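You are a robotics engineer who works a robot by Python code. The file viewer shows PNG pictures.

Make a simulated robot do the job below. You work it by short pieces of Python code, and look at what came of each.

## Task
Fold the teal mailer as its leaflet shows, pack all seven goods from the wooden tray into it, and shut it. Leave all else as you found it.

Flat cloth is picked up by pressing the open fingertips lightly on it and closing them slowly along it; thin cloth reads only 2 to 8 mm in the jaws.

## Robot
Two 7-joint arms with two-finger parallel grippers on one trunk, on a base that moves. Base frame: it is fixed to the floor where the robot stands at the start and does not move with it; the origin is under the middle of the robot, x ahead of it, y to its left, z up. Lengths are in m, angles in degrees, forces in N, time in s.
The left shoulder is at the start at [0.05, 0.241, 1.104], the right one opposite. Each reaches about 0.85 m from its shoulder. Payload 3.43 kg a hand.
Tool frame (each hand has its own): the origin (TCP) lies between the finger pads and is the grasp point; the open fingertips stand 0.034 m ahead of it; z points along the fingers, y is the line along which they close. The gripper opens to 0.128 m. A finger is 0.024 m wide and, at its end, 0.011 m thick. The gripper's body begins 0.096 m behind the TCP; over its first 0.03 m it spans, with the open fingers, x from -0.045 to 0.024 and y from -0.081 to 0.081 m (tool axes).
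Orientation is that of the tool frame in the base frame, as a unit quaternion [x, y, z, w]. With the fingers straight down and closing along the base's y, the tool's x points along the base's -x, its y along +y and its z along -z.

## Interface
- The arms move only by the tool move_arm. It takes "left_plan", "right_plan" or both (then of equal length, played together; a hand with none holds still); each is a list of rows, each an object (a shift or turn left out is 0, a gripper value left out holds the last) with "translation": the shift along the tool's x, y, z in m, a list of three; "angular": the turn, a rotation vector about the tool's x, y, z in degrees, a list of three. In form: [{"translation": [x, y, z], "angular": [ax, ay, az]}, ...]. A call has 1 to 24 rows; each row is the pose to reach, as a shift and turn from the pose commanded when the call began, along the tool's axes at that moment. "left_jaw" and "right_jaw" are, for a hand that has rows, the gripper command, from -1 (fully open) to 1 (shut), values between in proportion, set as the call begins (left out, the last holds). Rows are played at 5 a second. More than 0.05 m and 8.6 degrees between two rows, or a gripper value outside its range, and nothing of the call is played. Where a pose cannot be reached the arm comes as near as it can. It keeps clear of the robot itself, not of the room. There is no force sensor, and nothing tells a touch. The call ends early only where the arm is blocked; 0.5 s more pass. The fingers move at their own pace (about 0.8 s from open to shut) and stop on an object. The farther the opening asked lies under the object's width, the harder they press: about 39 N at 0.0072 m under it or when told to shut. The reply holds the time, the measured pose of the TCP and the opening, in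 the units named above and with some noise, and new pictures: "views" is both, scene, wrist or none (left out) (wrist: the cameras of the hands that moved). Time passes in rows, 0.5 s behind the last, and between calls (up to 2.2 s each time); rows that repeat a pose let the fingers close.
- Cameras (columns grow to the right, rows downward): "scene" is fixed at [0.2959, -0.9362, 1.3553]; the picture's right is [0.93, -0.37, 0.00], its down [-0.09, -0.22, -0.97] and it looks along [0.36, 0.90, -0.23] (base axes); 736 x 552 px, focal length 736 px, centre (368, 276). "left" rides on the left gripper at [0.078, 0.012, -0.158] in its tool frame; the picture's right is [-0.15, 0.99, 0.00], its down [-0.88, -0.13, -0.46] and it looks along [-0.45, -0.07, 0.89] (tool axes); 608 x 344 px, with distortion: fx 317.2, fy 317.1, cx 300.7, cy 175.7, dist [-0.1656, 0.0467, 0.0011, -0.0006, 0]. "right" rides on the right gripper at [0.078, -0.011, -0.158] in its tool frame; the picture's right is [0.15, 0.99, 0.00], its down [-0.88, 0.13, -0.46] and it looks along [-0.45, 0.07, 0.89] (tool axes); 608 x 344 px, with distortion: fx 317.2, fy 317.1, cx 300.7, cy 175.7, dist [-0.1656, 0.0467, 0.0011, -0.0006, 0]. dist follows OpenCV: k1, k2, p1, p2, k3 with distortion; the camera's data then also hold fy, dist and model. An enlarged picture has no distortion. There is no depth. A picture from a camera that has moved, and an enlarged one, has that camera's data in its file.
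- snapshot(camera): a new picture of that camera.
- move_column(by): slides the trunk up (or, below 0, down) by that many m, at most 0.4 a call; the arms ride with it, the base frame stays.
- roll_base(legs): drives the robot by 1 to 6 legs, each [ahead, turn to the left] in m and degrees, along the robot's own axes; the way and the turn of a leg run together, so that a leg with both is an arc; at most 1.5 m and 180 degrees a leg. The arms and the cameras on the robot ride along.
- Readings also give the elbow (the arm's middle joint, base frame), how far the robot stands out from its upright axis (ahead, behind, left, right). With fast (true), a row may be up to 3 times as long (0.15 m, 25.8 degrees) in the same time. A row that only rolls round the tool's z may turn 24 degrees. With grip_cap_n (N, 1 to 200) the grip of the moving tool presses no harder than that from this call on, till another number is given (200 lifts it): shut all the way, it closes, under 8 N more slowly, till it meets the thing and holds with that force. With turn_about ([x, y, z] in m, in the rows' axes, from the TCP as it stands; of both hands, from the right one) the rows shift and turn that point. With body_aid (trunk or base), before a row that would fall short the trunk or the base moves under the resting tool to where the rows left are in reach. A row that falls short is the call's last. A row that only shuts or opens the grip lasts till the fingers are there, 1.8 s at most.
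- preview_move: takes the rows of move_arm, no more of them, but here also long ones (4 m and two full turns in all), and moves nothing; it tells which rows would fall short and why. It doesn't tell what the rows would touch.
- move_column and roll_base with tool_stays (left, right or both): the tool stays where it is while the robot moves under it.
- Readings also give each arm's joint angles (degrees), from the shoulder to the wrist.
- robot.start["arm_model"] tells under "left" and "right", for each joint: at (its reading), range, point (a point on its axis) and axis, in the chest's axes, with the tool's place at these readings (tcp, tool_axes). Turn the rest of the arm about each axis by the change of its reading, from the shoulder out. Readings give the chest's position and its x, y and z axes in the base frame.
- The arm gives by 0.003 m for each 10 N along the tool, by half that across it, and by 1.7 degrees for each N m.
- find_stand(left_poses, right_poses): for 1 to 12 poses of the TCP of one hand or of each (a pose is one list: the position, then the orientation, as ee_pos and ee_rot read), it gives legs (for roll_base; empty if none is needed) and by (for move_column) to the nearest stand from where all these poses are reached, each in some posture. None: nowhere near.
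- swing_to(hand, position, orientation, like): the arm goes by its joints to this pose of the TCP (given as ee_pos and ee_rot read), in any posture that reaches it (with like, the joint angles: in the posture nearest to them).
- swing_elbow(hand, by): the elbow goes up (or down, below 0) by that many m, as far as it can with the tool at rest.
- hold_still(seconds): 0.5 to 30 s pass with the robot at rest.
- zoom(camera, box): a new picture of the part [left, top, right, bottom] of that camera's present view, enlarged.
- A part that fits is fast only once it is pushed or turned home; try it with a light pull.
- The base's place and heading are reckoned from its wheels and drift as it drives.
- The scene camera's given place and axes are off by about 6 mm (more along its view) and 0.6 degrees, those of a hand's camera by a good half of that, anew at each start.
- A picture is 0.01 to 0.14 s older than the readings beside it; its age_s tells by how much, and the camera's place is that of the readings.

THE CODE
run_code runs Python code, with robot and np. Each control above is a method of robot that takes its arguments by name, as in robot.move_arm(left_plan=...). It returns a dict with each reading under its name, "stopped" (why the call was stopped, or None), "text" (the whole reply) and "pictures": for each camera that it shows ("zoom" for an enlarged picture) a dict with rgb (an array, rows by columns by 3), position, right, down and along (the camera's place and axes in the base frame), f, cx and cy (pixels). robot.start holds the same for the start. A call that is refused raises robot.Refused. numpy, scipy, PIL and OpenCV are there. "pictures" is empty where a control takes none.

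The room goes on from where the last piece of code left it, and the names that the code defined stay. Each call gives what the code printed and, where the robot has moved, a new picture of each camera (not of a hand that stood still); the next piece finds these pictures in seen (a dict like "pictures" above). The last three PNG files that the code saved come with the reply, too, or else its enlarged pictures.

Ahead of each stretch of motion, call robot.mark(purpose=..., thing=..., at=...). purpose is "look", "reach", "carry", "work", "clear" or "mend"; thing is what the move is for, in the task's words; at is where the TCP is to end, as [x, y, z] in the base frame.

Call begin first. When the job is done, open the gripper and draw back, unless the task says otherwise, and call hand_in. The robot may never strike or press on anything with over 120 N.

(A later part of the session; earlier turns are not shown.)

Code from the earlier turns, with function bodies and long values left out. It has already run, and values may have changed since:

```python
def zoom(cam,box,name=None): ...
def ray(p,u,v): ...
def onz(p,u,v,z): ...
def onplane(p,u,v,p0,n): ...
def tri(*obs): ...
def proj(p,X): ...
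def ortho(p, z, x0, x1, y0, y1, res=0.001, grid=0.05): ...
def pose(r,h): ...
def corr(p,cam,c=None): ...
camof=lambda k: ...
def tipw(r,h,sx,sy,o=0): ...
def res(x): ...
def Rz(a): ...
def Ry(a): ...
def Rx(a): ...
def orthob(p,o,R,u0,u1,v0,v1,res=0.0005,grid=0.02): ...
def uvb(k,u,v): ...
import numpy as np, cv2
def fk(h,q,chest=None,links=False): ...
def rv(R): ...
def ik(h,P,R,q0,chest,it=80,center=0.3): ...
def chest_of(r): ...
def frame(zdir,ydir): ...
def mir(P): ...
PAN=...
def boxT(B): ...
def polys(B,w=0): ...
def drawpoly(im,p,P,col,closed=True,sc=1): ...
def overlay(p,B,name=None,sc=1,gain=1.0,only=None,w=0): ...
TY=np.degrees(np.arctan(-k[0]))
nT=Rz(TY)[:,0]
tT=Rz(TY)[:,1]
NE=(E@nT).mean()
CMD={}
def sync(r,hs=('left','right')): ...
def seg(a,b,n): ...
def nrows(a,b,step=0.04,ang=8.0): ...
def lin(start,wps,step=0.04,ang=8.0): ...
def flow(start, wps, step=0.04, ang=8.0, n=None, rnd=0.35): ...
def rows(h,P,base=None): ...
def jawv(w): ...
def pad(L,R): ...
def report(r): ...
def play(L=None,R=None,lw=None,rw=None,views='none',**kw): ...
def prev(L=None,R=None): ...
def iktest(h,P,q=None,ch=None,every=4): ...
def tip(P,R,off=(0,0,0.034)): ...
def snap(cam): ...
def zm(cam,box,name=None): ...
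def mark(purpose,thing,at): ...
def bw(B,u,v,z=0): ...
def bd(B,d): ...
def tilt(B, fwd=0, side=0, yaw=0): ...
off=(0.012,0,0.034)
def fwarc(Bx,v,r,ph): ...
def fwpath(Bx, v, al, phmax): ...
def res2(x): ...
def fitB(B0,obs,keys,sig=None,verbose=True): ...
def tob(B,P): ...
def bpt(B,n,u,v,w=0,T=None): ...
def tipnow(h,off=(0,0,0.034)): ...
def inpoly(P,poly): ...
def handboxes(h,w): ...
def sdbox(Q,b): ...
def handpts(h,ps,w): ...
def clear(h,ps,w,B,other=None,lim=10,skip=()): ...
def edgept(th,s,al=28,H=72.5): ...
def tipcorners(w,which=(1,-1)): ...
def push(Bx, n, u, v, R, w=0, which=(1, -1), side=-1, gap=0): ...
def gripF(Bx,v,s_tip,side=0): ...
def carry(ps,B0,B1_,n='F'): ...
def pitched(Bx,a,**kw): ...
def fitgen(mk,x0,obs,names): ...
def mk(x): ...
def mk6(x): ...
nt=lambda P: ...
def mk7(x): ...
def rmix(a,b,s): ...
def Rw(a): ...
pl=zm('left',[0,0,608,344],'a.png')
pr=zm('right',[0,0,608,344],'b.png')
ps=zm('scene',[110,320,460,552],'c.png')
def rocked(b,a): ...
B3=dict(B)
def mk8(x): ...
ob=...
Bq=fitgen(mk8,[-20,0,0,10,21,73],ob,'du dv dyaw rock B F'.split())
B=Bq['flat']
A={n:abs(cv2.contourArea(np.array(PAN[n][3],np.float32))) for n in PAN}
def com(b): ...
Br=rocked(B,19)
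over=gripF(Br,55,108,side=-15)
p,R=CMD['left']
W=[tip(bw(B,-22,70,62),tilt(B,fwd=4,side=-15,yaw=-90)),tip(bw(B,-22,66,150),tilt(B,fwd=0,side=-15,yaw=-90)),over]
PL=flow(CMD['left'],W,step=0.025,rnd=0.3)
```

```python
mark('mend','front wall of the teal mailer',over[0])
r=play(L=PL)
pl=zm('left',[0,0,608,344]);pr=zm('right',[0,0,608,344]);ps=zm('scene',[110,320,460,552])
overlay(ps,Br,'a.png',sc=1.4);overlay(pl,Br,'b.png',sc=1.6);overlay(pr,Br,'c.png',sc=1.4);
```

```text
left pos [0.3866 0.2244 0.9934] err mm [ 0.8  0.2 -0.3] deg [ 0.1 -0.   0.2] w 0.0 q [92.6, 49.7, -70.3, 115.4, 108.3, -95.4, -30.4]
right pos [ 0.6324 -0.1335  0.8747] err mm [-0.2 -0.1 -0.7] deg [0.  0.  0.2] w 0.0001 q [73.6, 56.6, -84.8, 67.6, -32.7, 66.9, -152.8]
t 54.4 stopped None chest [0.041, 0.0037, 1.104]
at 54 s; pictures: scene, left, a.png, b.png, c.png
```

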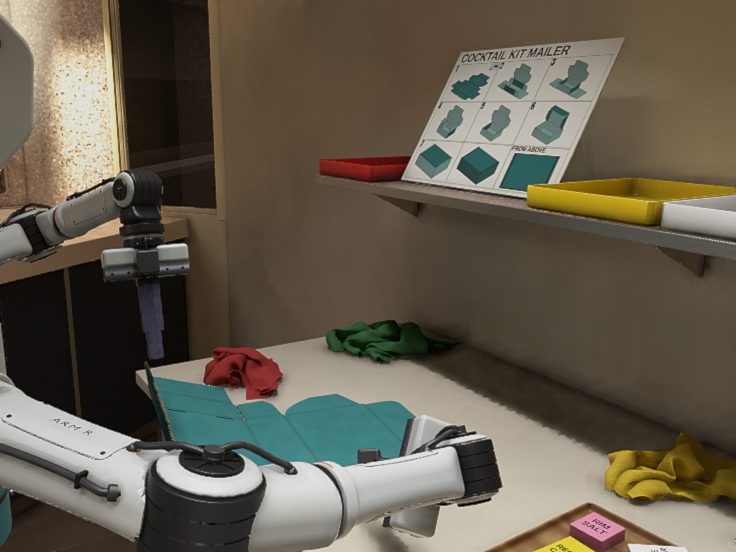

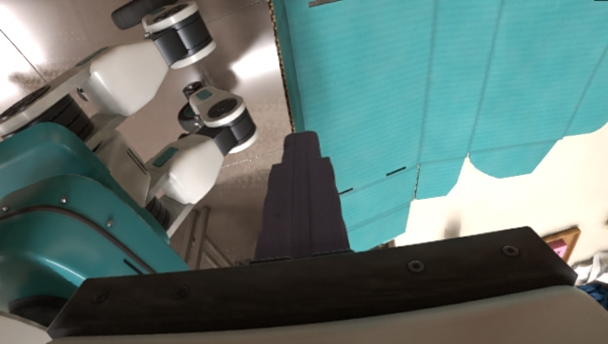

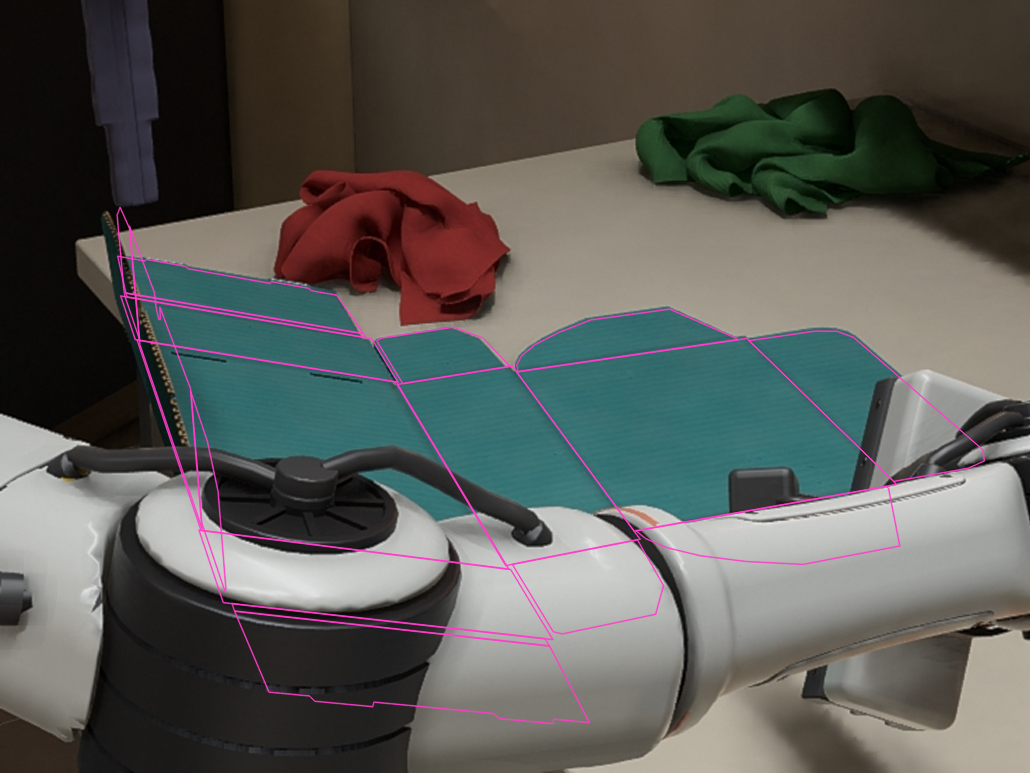

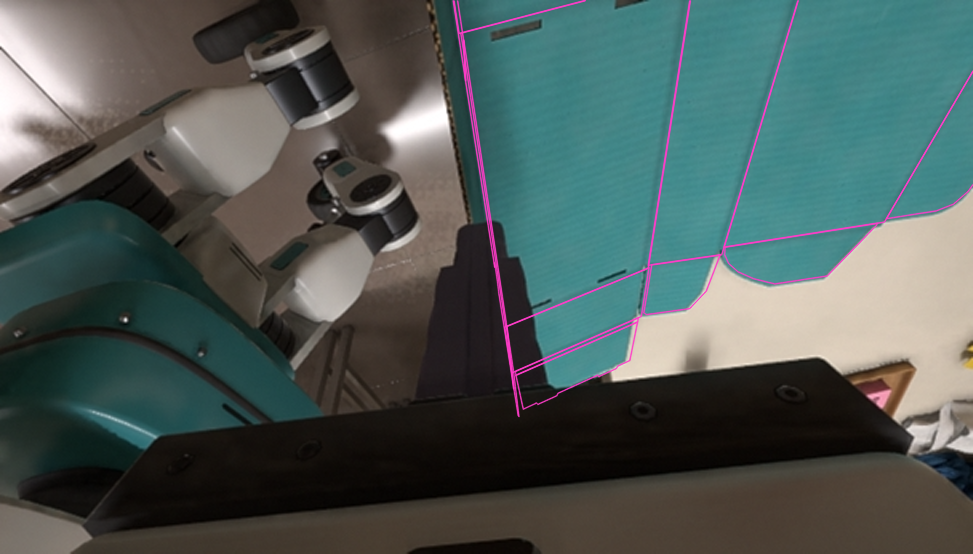

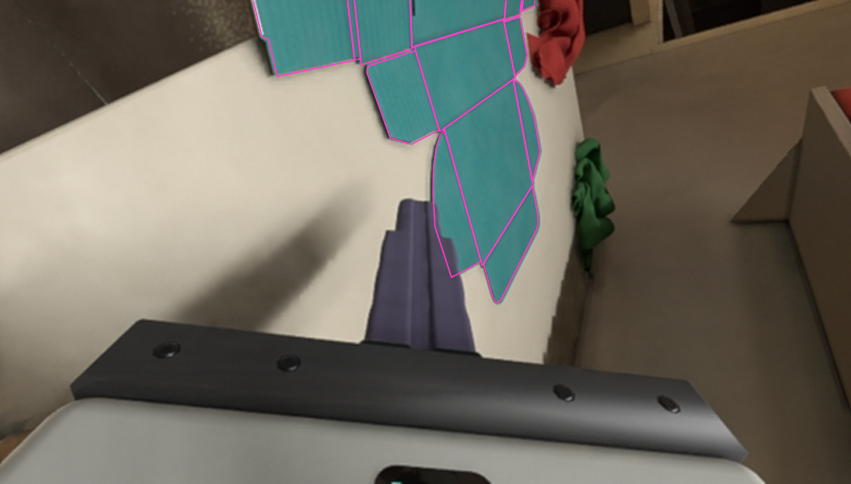

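```python
B3=dict(B)
ob=[(ps,1.4,'iL',(73.5,272.5),(339,294)),(ps,1.4,'flL',(276,174),(668,307)),(ps,1.4,'eFL',(-134,193.5,-1.5),(106,213)),(ps,1.4,'base',(58,116),(362,381)),(ps,1.4,'base',(-58,116),(172,352)),
(pl,1.6,'base',(-58,116),(492,37)),(pl,1.6,'base',(-25.5,116),(541,25)),(pl,1.6,'base',(25.5,-116),(598,281)),(pl,1.6,'B',(152,-117),(720,253)),(pl,1.6,'flR',(276,-174),(826,278)),
(pr,1.4,'eBR',(134,-193.5),(390,137)),(pr,1.4,'iR',(73.5,-272.5),(276,74)),(pr,1.4,'B',(152,-117),(440,131))]
Bq=fitgen(mk8,[0,0,0,19,19,63],ob,'du dv dyaw rock B F'.split());B=Bq['flat']
overlay(pl,Bq,'a.png',sc=1.6)
GL=gripF(Bq,55,26,side=-15);mid=gripF(Bq,55,92,side=-15)
PL=lin(CMD['left'],[mid+(3,),GL+(3,)])
print([clear('left',x,0.05,Bq,lim=12)[:1] for x in PL]);prev(L=PL)
mark('mend','front wall of the teal mailer',GL[0])
r=play(L=PL,lw=0.05)
overlay(zm('left',[0,0,608,344]),Bq,'b.png',sc=1.4);
```

```text
{'du': np.float64(-1.4), 'dv': np.float64(0.0), 'dyaw': np.float64(-0.1), 'rock': np.float64(18.7), 'B': np.float64(19.3), 'F': np.float64(67.1)} [-2.8, 0.7, -0.1, -0.4, 0.5, 2.5, 0.7, 0.2, 0.4, -0.3, 1.6, 0.7, 2.3, -0.1, 2.2, 0.2, 0.5, 0.2, -0.1, -1.0, -0.3, -1.2, -0.7, -1.1, 0.5, -2.4]
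[[], [], [], [], [], []]
every row is in reach
left pos [0.3823 0.223  0.9127] err mm [-0.2 -1.2  1.5] deg [ 0.   0.4 -0.1] w 0.0499 q [82.5, 53.9, -74.2, 122.9, 96.2, -85.8, -31.9]
right pos [ 0.6323 -0.1336  0.8749] err mm [-0.3 -0.2 -0.5] deg [ 0.3 -0.1  0.1] w 0.0001 q [73.6, 56.6, -84.9, 67.6, -32.8, 66.9, -152.8]
t 56.0 stopped None chest [0.0408, 0.0036, 1.104]
at 56 s; pictures: scene, left, a.png, b.png
```

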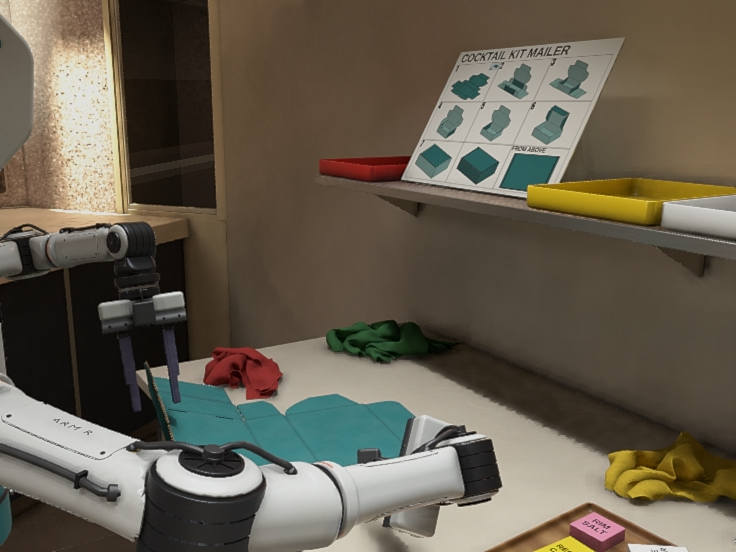

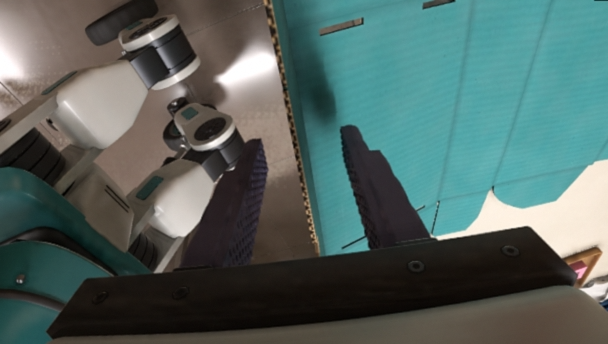

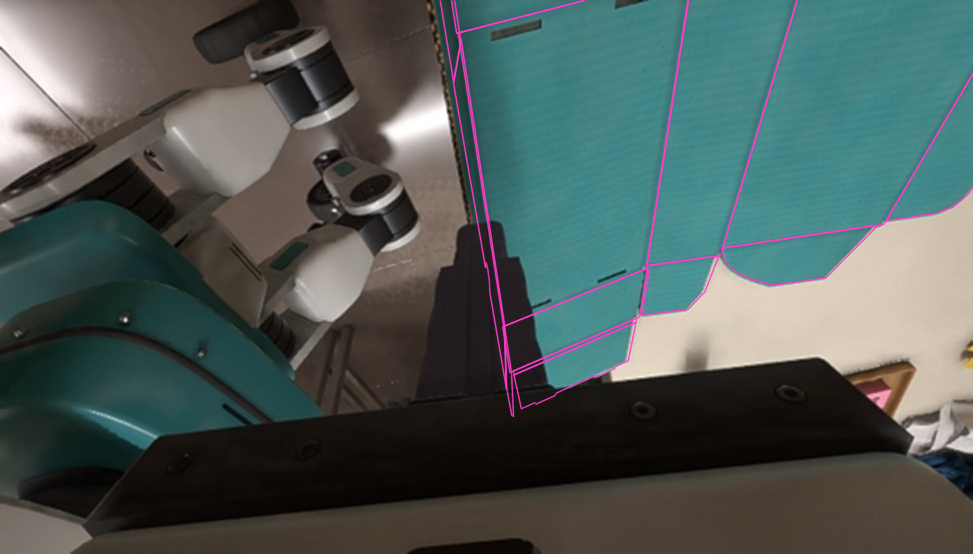

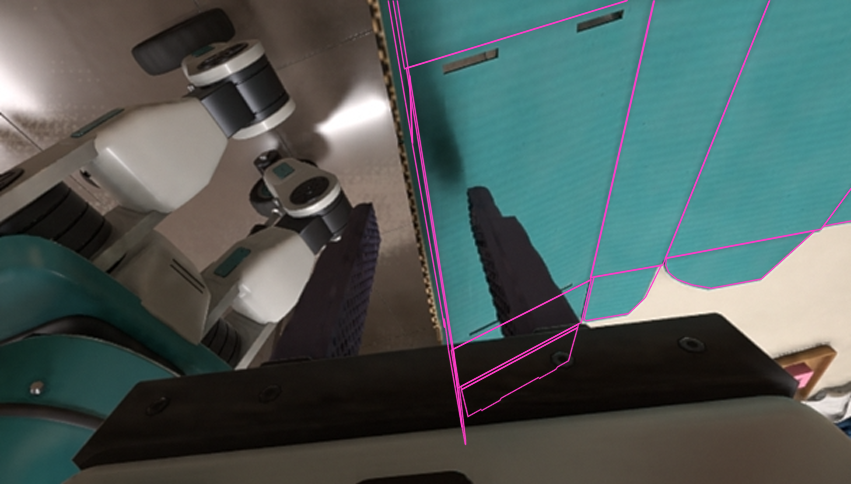

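```python
Bq['F']=B['F']=66
c=nT*0.530+tT*0.045;B5=dict(B,x=c[0],y=c[1],yaw=1.4,lid=-1,B=19.3)
GL=gripF(dict(Bq,F=67.1),55,26,side=-15)
def mixB(a,b,s,rock): return rocked(dict(a,x=a['x']+(b['x']-a['x'])*s,y=a['y']+(b['y']-a['y'])*s,yaw=a['yaw']+(b['yaw']-a['yaw'])*s),rock)
PLc=[carry(GL,Bq,mixB(B,B5,s,k)) for s,k in [(0.2,17),(0.45,15),(0.7,12),(0.9,8),(1,4),(1,0.3)]]
Rin=tilt(B5,fwd=14,side=60,yaw=-24)
pre=tip(bw(B5,215,-215,34),Rin);ins=tip(bw(B5,228,-154,21),Rin)
PRc=lin(CMD['right'],[pre+(6,)])+lin(pre,[tip(bw(B5,222,-190,23),Rin)+(1,),ins+(2,)])
for i,x in enumerate(PRc): print(i,clear('right',x,0,mixB(B,B5,min(1,(i+1)/5),max(0,19-i*4)),lim=10)[:2],nt(min((P[P[:,2].argmin()] for P in handpts('right',x,0).values()),key=lambda a:a[2])))
prev(PLc,PRc)
HL=tip(bw(B5,36,-5,-9),tilt(B5,fwd=42),off);HL0=tip(bw(B5,36,-5,0),tilt(B5,fwd=42),off)
for a in (100,120,128,135): print(a,[c for c in clear('left',HL0,0.128,dict(B5,B=a),skip=('base',),lim=10) if c[2]!='table'])
q=iktest('left',PLc+[HL],every=6)
```

```text
0 [] [ 0.588 -0.379  0.839]
1 [] [ 0.601 -0.374  0.836]
2 [] [ 0.615 -0.37   0.833]
3 [] [ 0.628 -0.365  0.829]
4 [] [ 0.641 -0.36   0.825]
5 [] [ 0.654 -0.355  0.822]
6 [] [ 0.665 -0.331  0.811]
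7 [(2.6, 'tip+', 'flR'), (9.1, 'body', 'table')] [ 0.671 -0.314  0.81 ]
8 [(-2.9, 'tip+', 'flR'), (-0.5, 'fin+', 'flR')] [ 0.677 -0.297  0.809]
every row is in reach
100 []
120 [(2.4, 'house', 'lid'), (7.9, 'body', 'lid'), (8.9, 'house', 'tuck')]
128 [(-19.0, 'house', 'lid'), (-13.3, 'body', 'lid'), (-7.8, 'wrist', 'tuck'), (-6.3, 'house', 'tuck'), (-3.3, 'neck', 'tuck'), (3.3, 'neck', 'lid')]
135 [(-27.4, 'wrist', 'tuck'), (-18.5, 'house', 'lid'), (-17.2, 'neck', 'tuck'), (-14.5, 'body', 'lid'), (-5.8, 'house', 'tuck'), (-1.2, 'fin+', 'lid'), (-1.2, 'fin-', 'lid'), (1.8, 'fin+', 'B')]
0 [ 84.  54. -77. 123.  94. -83. -32.] e 0.0000 a 0.0 margin 21 elbow [0.19 0.52 1.09]
6 [ 58.  26. -75. 114.  24. -86.  70.] e 0.0000 a 0.0 margin 29 elbow [0.26 0.41 0.96]
at 56 s; pictures: scene
```

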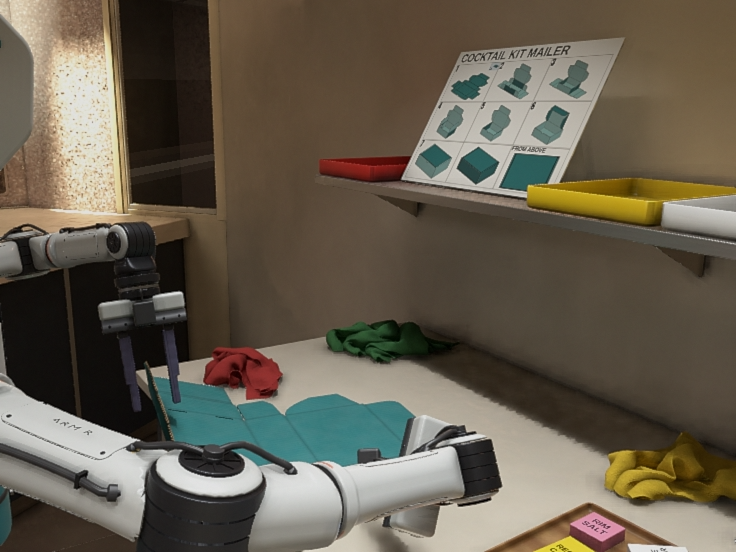

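```python
pre=tip(bw(B5,215,-207,44),Rin);ins=tip(bw(B5,230,-161,21),Rin)
PRc=lin(CMD['right'],[pre+(6,)])+lin(pre,[tip(bw(B5,224,-190,25),Rin)+(1,),ins+(2,)])
print([clear('right',x,0,B5,lim=10)[:2] for x in PRc[-4:]])
mark('mend','teal mailer',PLc[-1][0])
r=play(L=[CMD['left']],lw=0.0)
if 0.0012<r['left_grip_width']<0.005:
    mark('carry','teal mailer',PLc[-1][0])
    r=play(PLc,PRc);B=dict(B5)
    pl=zm('left',[0,0,608,344]);pr=zm('right',[0,0,608,344])
    overlay(pl,B,'b.png',sc=1.4);overlay(pr,B,'c.png',sc=1.4);
```

```text
[[], [(9.9, 'tip+', 'flR')], [(4.3, 'tip+', 'flR')], [(-0.9, 'tip+', 'flR'), (5.3, 'fin+', 'flR')]]
left pos [0.3821 0.2234 0.9126] err mm [-0.4 -0.8  1.4] deg [-0.1 -0.  -0.2] w 0.0025 q [82.4, 54.2, -74.1, 123.3, 95.9, -85.4, -31.9]
right pos [ 0.6323 -0.1336  0.8748] err mm [-0.3 -0.2 -0.6] deg [0.  0.  0.2] w 0.0001 q [73.6, 56.6, -84.8, 67.6, -32.8, 66.9, -152.8]
t 56.9 stopped None chest [0.0409, 0.0037, 1.104]
left pos [0.4074 0.2104 0.8575] err mm [-0.1  0.7  0.5] deg [-0.1 -0.1  0.2] w 0.0025 q [74.2, 57.3, -80.7, 133.3, 66.9, -69.7, -25.3]
right pos [ 0.7388 -0.0362  0.8402] err mm [ 1.8 -0.8 -0.8] deg [0.1 0.2 0.2] w 0.0001 q [72.4, 36.2, -84.5, 49.5, -34.8, 49.9, -156.1]
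t 59.8 stopped None chest [0.0403, 0.0033, 1.1026]
at 60 s; pictures: scene, right, left, b.png, c.png
```

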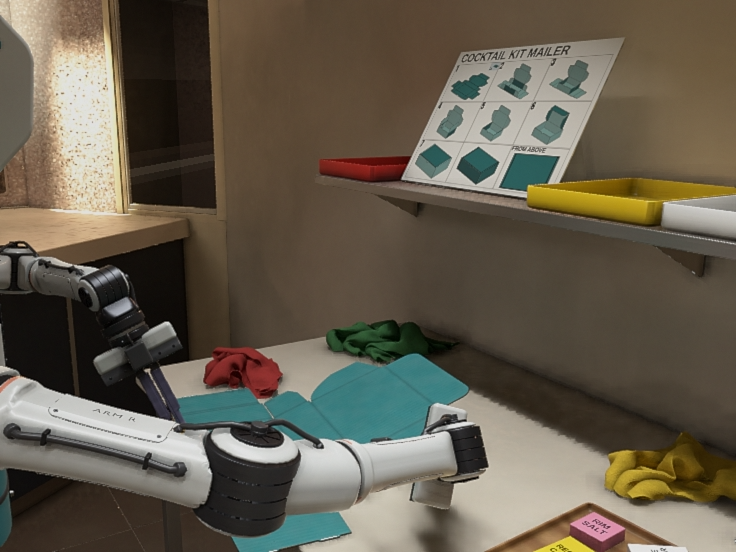

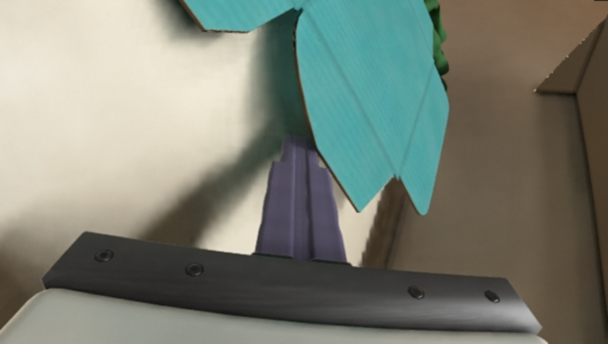

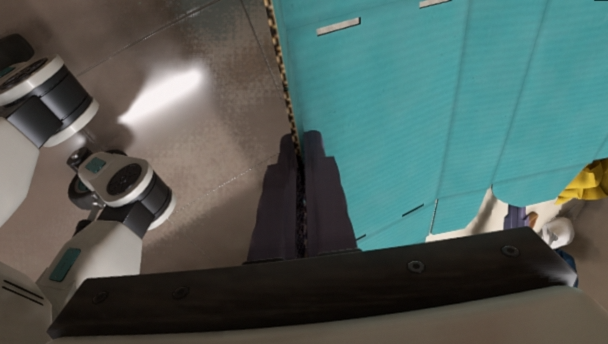

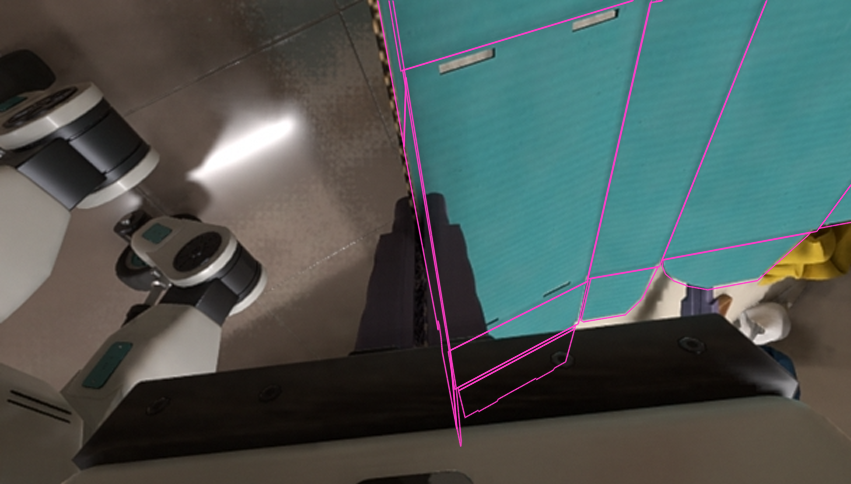

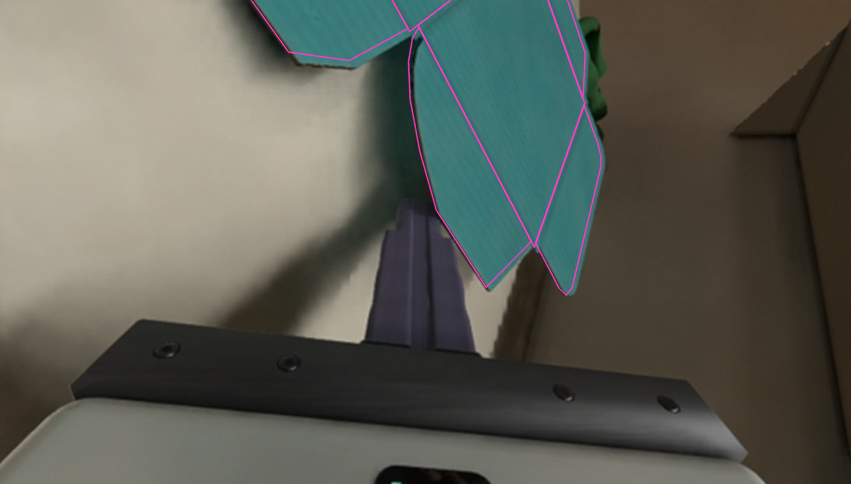

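```python
RH=tilt(B,fwd=46);HL=tip(bw(B,34,-8,-9),RH,off);HL0=tip(bw(B,34,-8,0),RH,off)
p,R=CMD['left']
W=[(p-R[:,2]*0.07+[0,0,0.025],R),tip(bw(B,-40,25,135),tilt(B,fwd=28,side=-6,yaw=-45)),tip(bw(B,28,-8,45),tilt(B,fwd=42),off),tip(bw(B,34,-8,8),RH,off)]
PL=[CMD['left']]*2+flow(CMD['left'],W,step=0.04,rnd=0.4)
PL+=seg(PL[-1],HL,2)
for i,x in enumerate(PL): print(i,tob(B,x[0]+x[1]@np.array([0,0,0.034])).round(0),clear('left',x,0.128,B,lim=14)[:2])
for a in (120,128,135): print(a,[c for c in clear('left',HL0,0.128,dict(B,B=a),skip=('base',),lim=10) if c[2]!='table'])
prev(L=PL);
```

```text
0 [-89.  55.  23.] []
1 [-89.  55.  23.] []
2 [-100.   62.   60.] []
3 [-107.   67.   98.] []
4 [-98.  62. 113.] []
5 [-86.  54. 120.] []
6 [-74.  46. 124.] []
7 [-61.  39. 127.] []
8 [-48.  31. 127.] []
9 [-35.  24. 123.] []
10 [-22.  17. 114.] []
11 [ -8.  11. 101.] []
12 [ 6.  5. 87.] []
13 [20. -1. 71.] []
14 [34. -6. 52.] []
15 [42. -8. 17.] [(8.2, 'tip+', 'base'), (8.2, 'tip-', 'base')]
16 [42. -8.  8.] [(0.6, 'tip+', 'base'), (0.6, 'tip-', 'base')]
17 [42. -8. -0.] [(-6.0, 'tip+', 'table'), (-6.0, 'tip-', 'table')]
120 []
128 [(-10.1, 'house', 'lid'), (-7.3, 'house', 'tuck'), (-3.3, 'body', 'lid'), (9.6, 'tip+', 'B'), (9.6, 'tip-', 'B'), (9.7, 'wrist', 'tuck')]
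135 [(-22.4, 'wrist', 'tuck'), (-20.1, 'house', 'lid'), (-15.8, 'neck', 'tuck'), (-15.1, 'body', 'lid'), (-9.2, 'house', 'tuck'), (5.4, 'tip+', 'B')]
every row is in reach
at 60 s; pictures: scene
```

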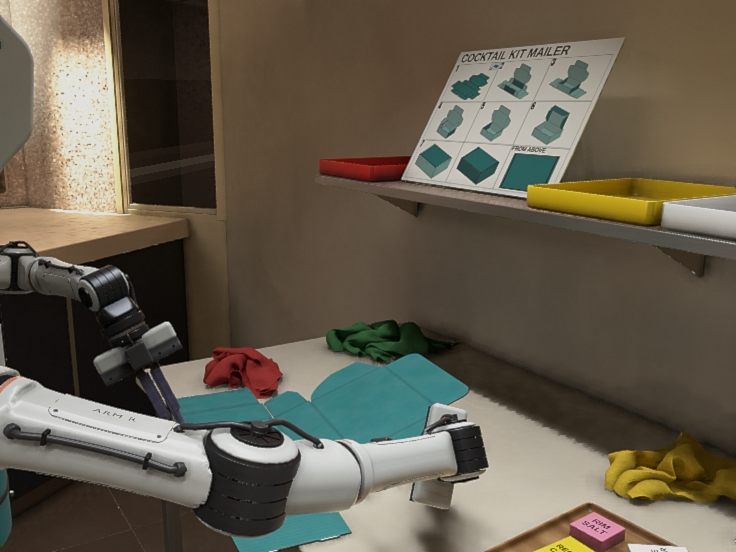

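```python
mark('reach','floor of the teal mailer',HL[0])
r=play(L=PL,lw=0.128)
pl=zm('left',[0,0,608,344]);pr=zm('right',[0,0,608,344])
overlay(pl,B,'b.png',sc=1.4);overlay(pr,B,'c.png',sc=1.4);
```

```text
left pos [0.5303 0.14   0.8353] err mm [ 1.5 -1.1  8.5] deg [ 0.  -1.4  0.1] w 0.1281 q [67.5, 27.8, -88.3, 117.2, 21.6, -82.8, 81.8]
right pos [ 0.7372 -0.0353  0.8414] err mm [0.2 0.1 0.4] deg [0.  0.2 0.3] w 0.0001 q [72.4, 36.3, -84.5, 49.5, -34.8, 49.9, -156.1]
t 65.3 stopped None chest [0.0396, 0.004, 1.1025]
at 65 s; pictures: scene, left, b.png, c.png
```

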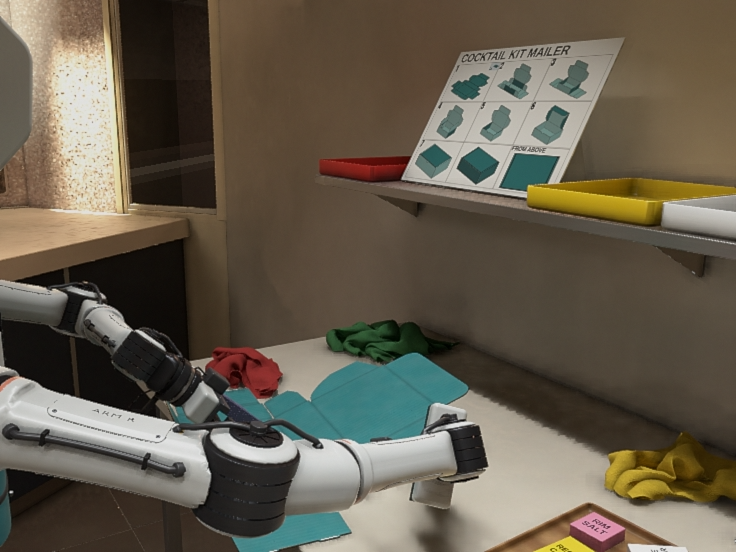

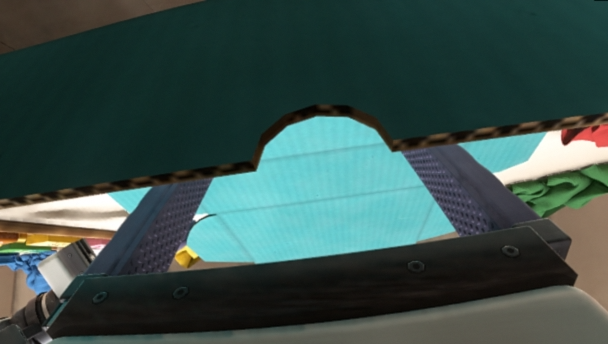

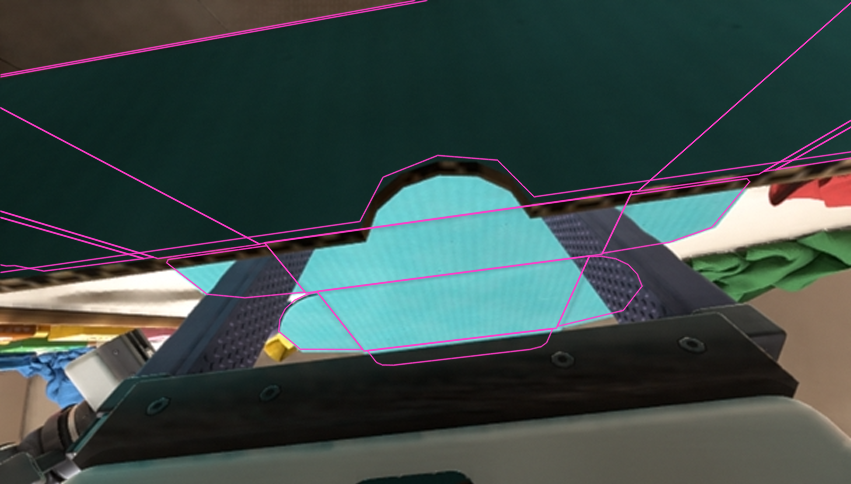

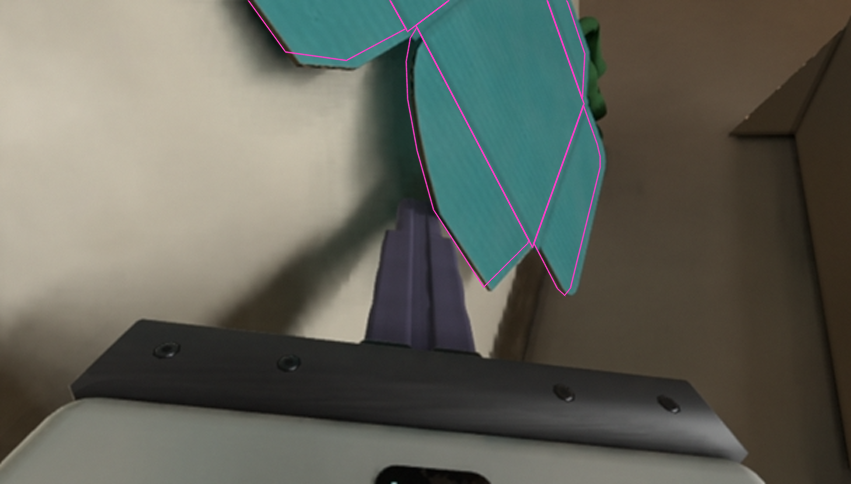

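```python
def arcB(ph,rr,v): return bw(B,79+rr*np.cos(np.radians(ph)),v,-1.5+rr*np.sin(np.radians(ph)))
P1=[tip(arcB(ph,152-0.03*(ph-8),max(-161,-161+(ph-8)*0.3) if ph<40 else -151),tilt(B,fwd=14-(ph-8)*0.33,side=60+(ph-8)*0.09,yaw=-24-(ph-8)*0.15)) for ph in (14,22,31,40,49,58,67,75)]
prev(R=P1)
mark('work','back wall of the teal mailer',P1[-1][0])
r=play(R=P1)
Bx=dict(B,B=62,lid=20,flR=25)
pl=zm('left',[0,0,608,344]);pr=zm('right',[0,0,608,344]);ps=zm('scene',[150,230,490,552])
overlay(ps,Bx,'a.png',sc=1.3);overlay(pl,Bx,'b.png',sc=1.4);overlay(pr,Bx,'c.png',sc=1.4);
```

```text
every row is in reach
left pos [0.5305 0.1397 0.8353] err mm [ 1.7 -1.4  8.5] deg [ 0.  -1.4  0.1] w 0.1281 q [67.3, 27.7, -88.5, 117.0, 21.2, -82.6, 81.9]
right pos [ 0.6368 -0.0303  0.9613] err mm [-0.9 -0.3  0.7] deg [-0.2 -0.1 -0.3] w 0.0001 q [82.1, 43.8, -84.9, 62.5, -29.3, 70.9, -136.9]
t 67.4 stopped None chest [0.0397, 0.0027, 1.1051]
at 67 s; pictures: scene, right, a.png, b.png, c.png
```

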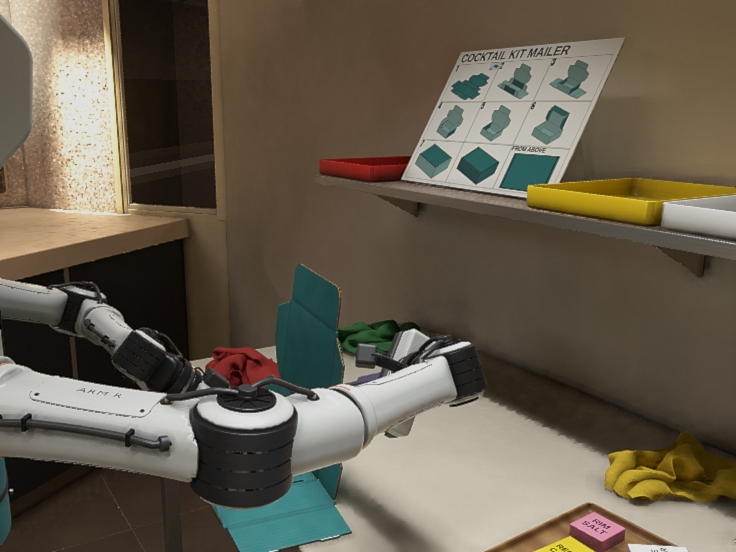

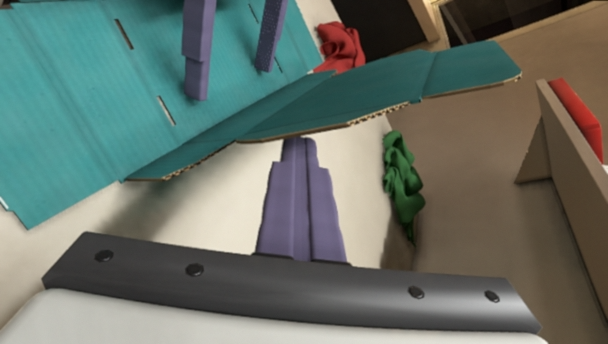

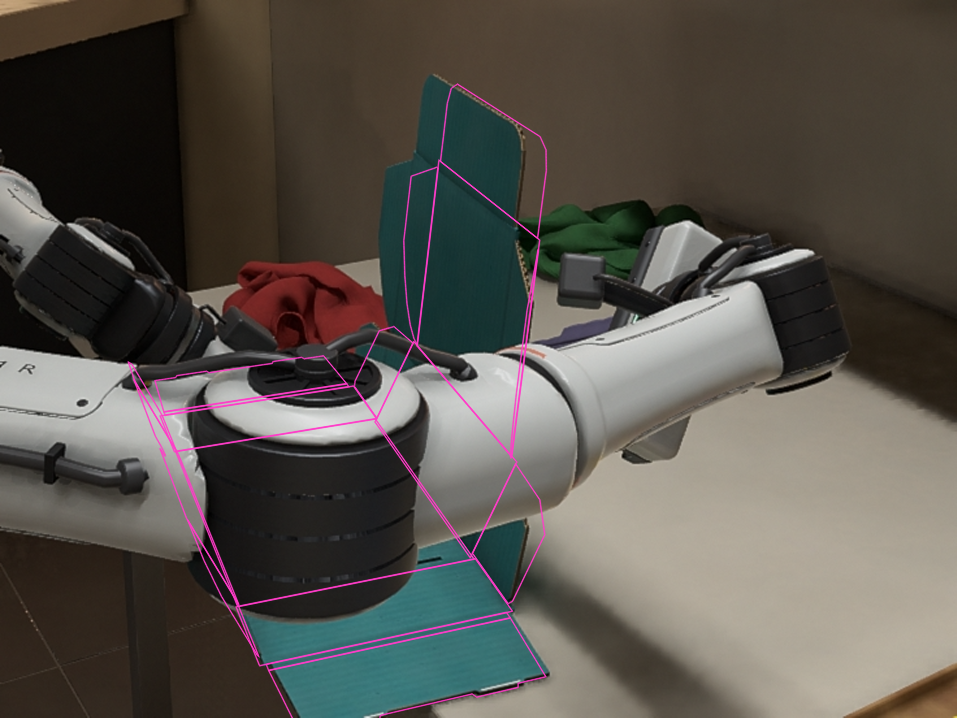

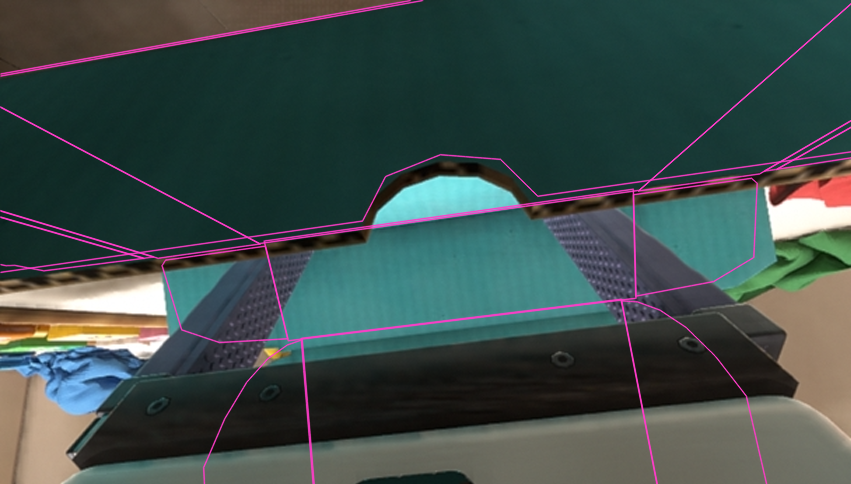

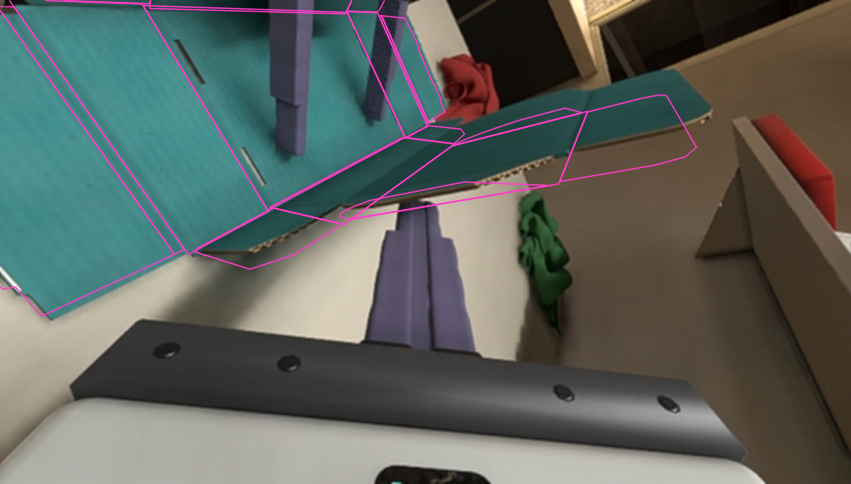

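```python
def Rw(a): return tilt(B,fwd=-14+max(0,a-80)*0.25,side=66,yaw=-35)
BW={a:push(dict(B,B=a),'B',79.5+56,-92,Rw(a)) for a in (84,92,100,109,118,125,130,134)}
P2=flow(CMD['right'],[tip(bw(B,117,-98,128),tilt(B,fwd=-14,side=66,yaw=-35)),BW[84]],step=0.022)+[BW[92],BW[100]]
print([tob(B,x[0]+x[1]@np.array([0,0,0.034])).round(0).tolist() for x in P2])
for a,f in BW.items(): print(a,clear('right',f,0,dict(B,B=a,lid=0 if a<125 else (125-a)*1.5),('left',CMD['left'],0.128),lim=5)[:4])
prev(R=P2)
mark('work','back wall of the teal mailer',BW[134][0])
r=play(R=P2)
Bx=dict(B,B=100,lid=3,flR=3)
pl=zm('left',[0,0,608,344]);pr=zm('right',[0,0,608,344]);ps=zm('scene',[150,230,490,552])
overlay(ps,Bx,'a.png',sc=1.3);overlay(pr,Bx,'c.png',sc=1.4);
```

```text
[[117.0, -131.0, 137.0], [117.0, -111.0, 131.0], [114.0, -98.0, 115.0], [110.0, -95.0, 94.0], [106.0, -93.0, 73.0], [102.0, -92.0, 52.0], [94.0, -92.0, 55.0], [86.0, -92.0, 56.0]]
84 [(0.4, 'tip-', 'B'), (2.9, 'fin-', 'eBR'), (4.4, 'tip-', 'eBR')]
92 [(0.4, 'tip-', 'B'), (2.9, 'fin-', 'eBR'), (5.0, 'tip-', 'eBR')]
100 [(0.8, 'tip-', 'B'), (3.5, 'fin-', 'eBR')]
109 [(-0.3, 'tip-', 'B'), (3.1, 'fin-', 'eBR')]
118 [(0.4, 'tip-', 'B'), (3.0, 'fin-', 'eBR')]
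125 [(0.2, 'tip-', 'B'), (3.2, 'fin-', 'eBR'), (5.0, 'tip-', 'lid')]
130 [(-0.2, 'tip-', 'B'), (3.7, 'fin-', 'eBR'), (4.3, 'fin-', 'flR'), (4.4, 'tip-', 'lid')]
134 [(0.0, 'tip-', 'B'), (3.3, 'fin-', 'flR'), (3.9, 'fin-', 'eBR'), (3.9, 'tip-', 'lid')]
every row is in reach
left pos [0.5304 0.1398 0.8353] err mm [ 1.6 -1.3  8.5] deg [ 0.  -1.3  0.1] w 0.1281 q [67.7, 27.8, -88.1, 117.3, 21.9, -83.0, 81.7]
right pos [0.6053 0.029  0.8731] err mm [ 0.1  0.3 -0.4] deg [ 0.2 -0.1 -0.4] w 0.0001 q [74.0, 39.7, -87.6, 67.6, -29.1, 59.0, -141.0]
t 69.3 stopped None chest [0.0388, 0.0036, 1.1016]
at 69 s; pictures: scene, right, a.png, c.png
```

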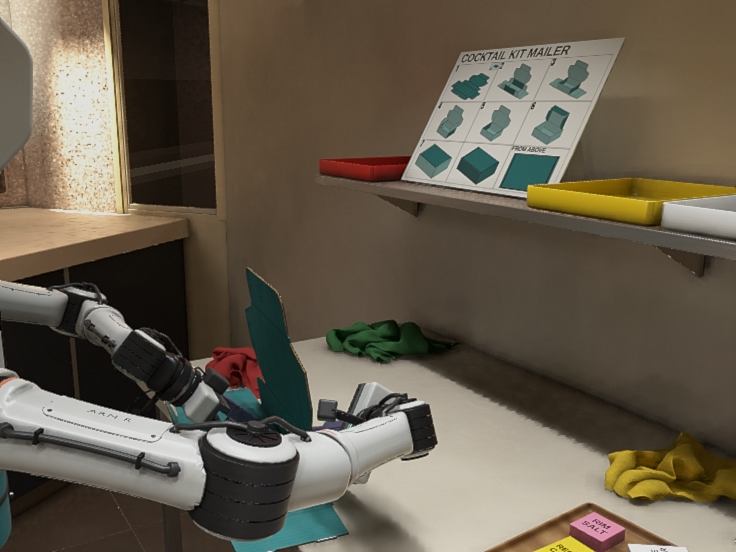

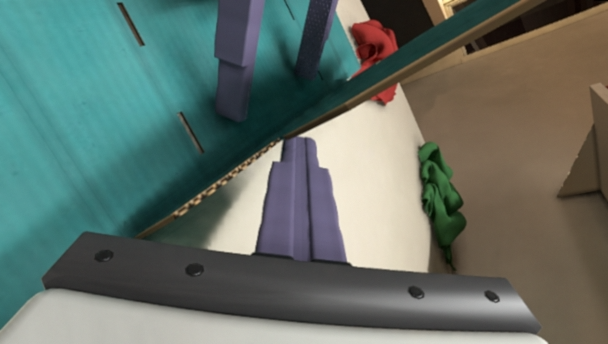

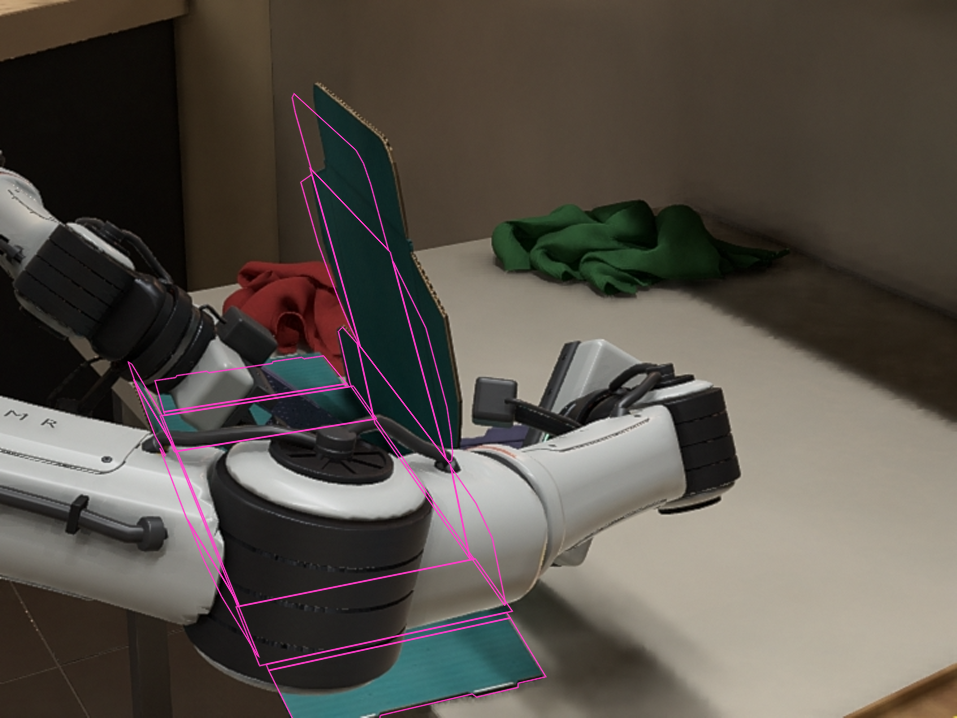

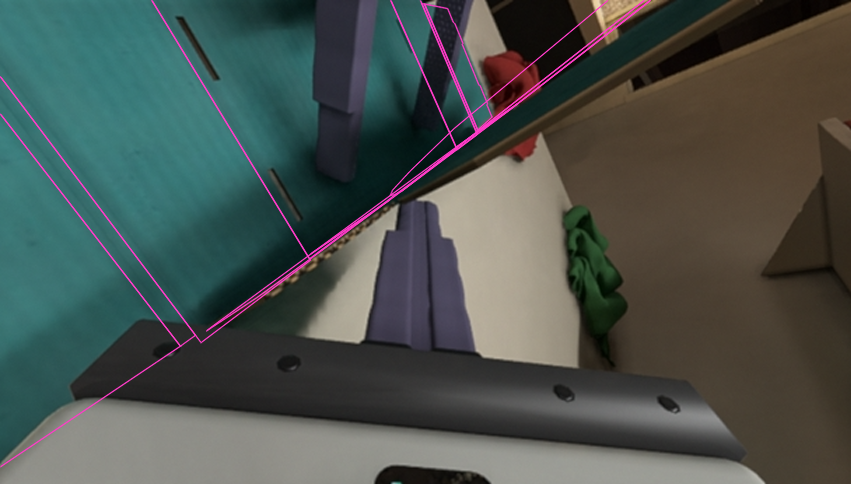

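```python
P3=[BW[a] for a in (109,118,125,130,134)]
r=play(R=P3)
Bx=dict(B,B=131,lid=-8)
pl=zm('left',[0,0,608,344]);pr=zm('right',[0,0,608,344]);ps=zm('scene',[110,260,450,552])
overlay(ps,Bx,'a.png',sc=1.3);overlay(pr,Bx,'c.png',sc=1.4);
```

```text
left pos [0.53   0.1398 0.8353] err mm [ 1.2 -1.3  8.5] deg [ 0.  -1.6  0.1] w 0.1281 q [67.6, 27.8, -88.2, 117.4, 21.5, -83.0, 81.8]
right pos [0.564  0.0267 0.8665] err mm [-0.4 -0.7  0.9] deg [ 0.6 -0.1 -0.5] w 0.0001 q [71.4, 50.6, -89.0, 90.4, -33.4, 38.6, -136.4]
t 70.7 stopped None chest [0.0387, 0.0038, 1.1017]
at 71 s; pictures: scene, right, a.png, c.png
```

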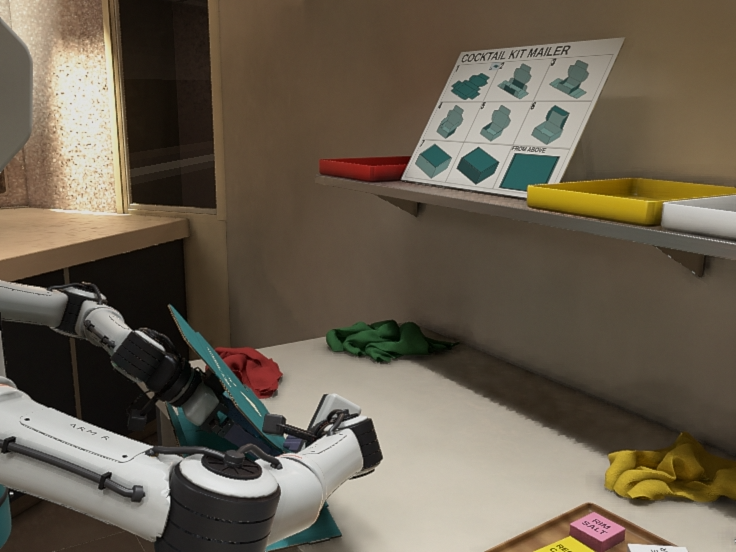

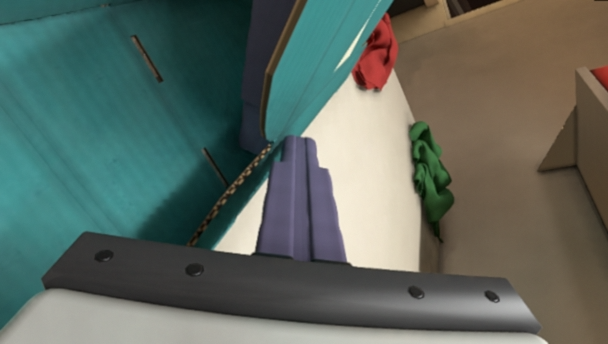

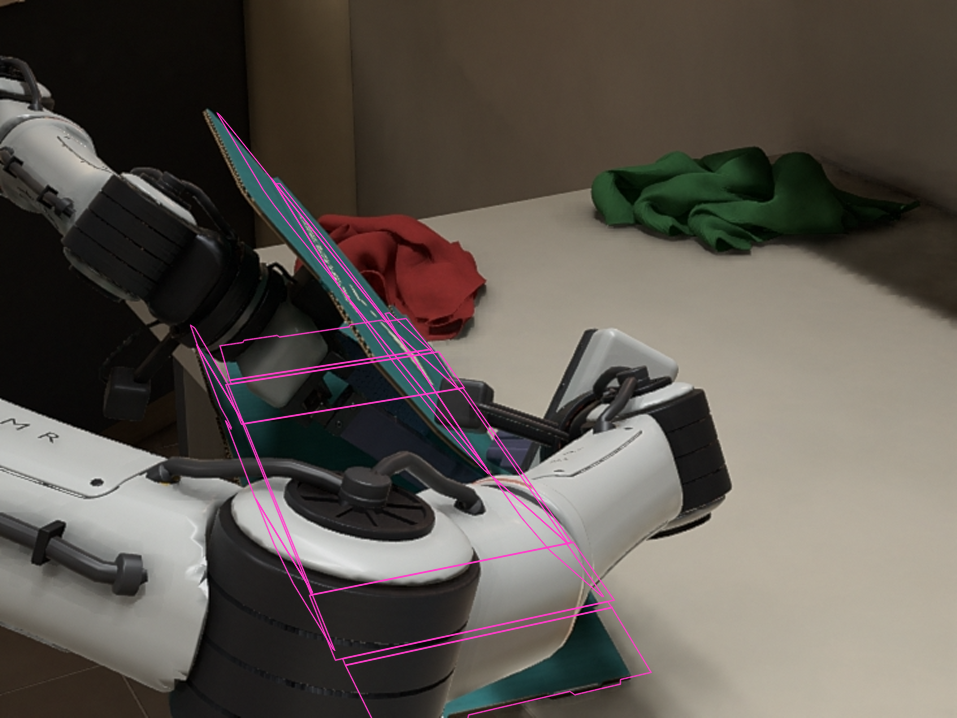

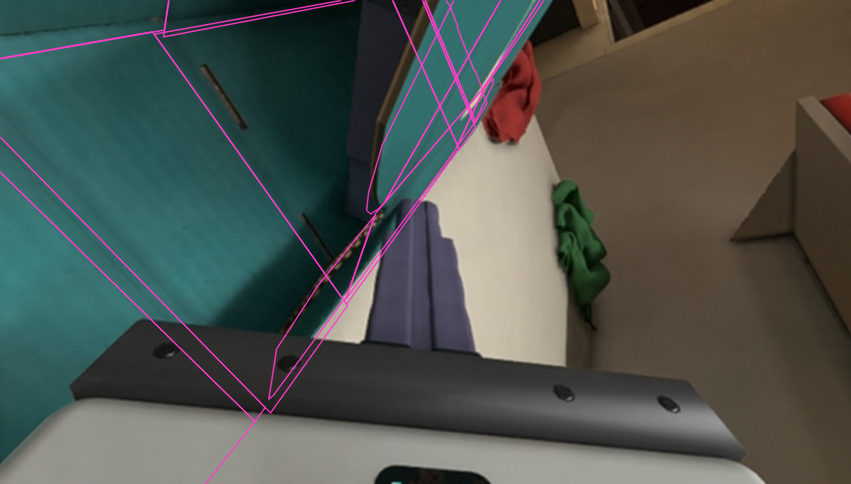

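```python
pz=zm('right',[120,20,400,250],'a.png')
ob=[(ps,1.3,'iR',(73.5,-272.5),(628,676)),(pr,1.4,'base',(-58,-116),(202,66)),(pr,1.4,'base',(-25.5,-116),(245,127)),(pr,1.4,'base',(25.5,-116),(304,214)),(pr,1.4,'eBR',(147,-169,-1.5),(312,294)),(pr,1.4,'B',(152,-117,-1.5),(384,208)),(pr,1.4,'base',(-80,-121),(163,20)),(ps,1.3,'tuck',(368,95,-1.5),(207,111))]
Bx=fitB(dict(B,B=125,lid=0),ob,['x','y','yaw','B','lid']);print(tob(B,bw(Bx,0,0)))
print(clear('right',pose(r,'right'),0,Bx,lim=5),clear('left',pose(r,'left'),0.128,Bx,skip=('base',),lim=10))
overlay(pz,Bx,'b.png',sc=1.5);
```

```text
{'x': 510.0, 'y': 151.2, 'yaw': -0.6, 'B': 127.2, 'lid': -0.7} res mm [2.5, -0.0, -0.0, -0.0, -0.8, 1.7, -2.8, 0.7, 4.4, -6.6, 0.3, -0.5, -1.5, -1.0, 3.5, 4.2]
[-0.6203  2.5626  0.    ]
[(-2.4, 'tip-', 'B'), (-0.6, 'fin-', 'eBR'), (2.1, 'tip-', 'lid'), (2.7, 'tip-', 'eBR'), (3.0, 'tip-', 'flR'), (4.0, 'fin-', 'flR'), (4.8, 'fin-', 'B')] [(-7.6, 'house', 'lid'), (-3.4, 'house', 'tuck'), (-2.0, 'body', 'lid'), (3.0, 'tip+', 'table'), (3.1, 'tip-', 'table'), (5.2, 'tip-', 'B'), (9.6, 'tip+', 'B')]
at 71 s; pictures: a.png, b.png
```

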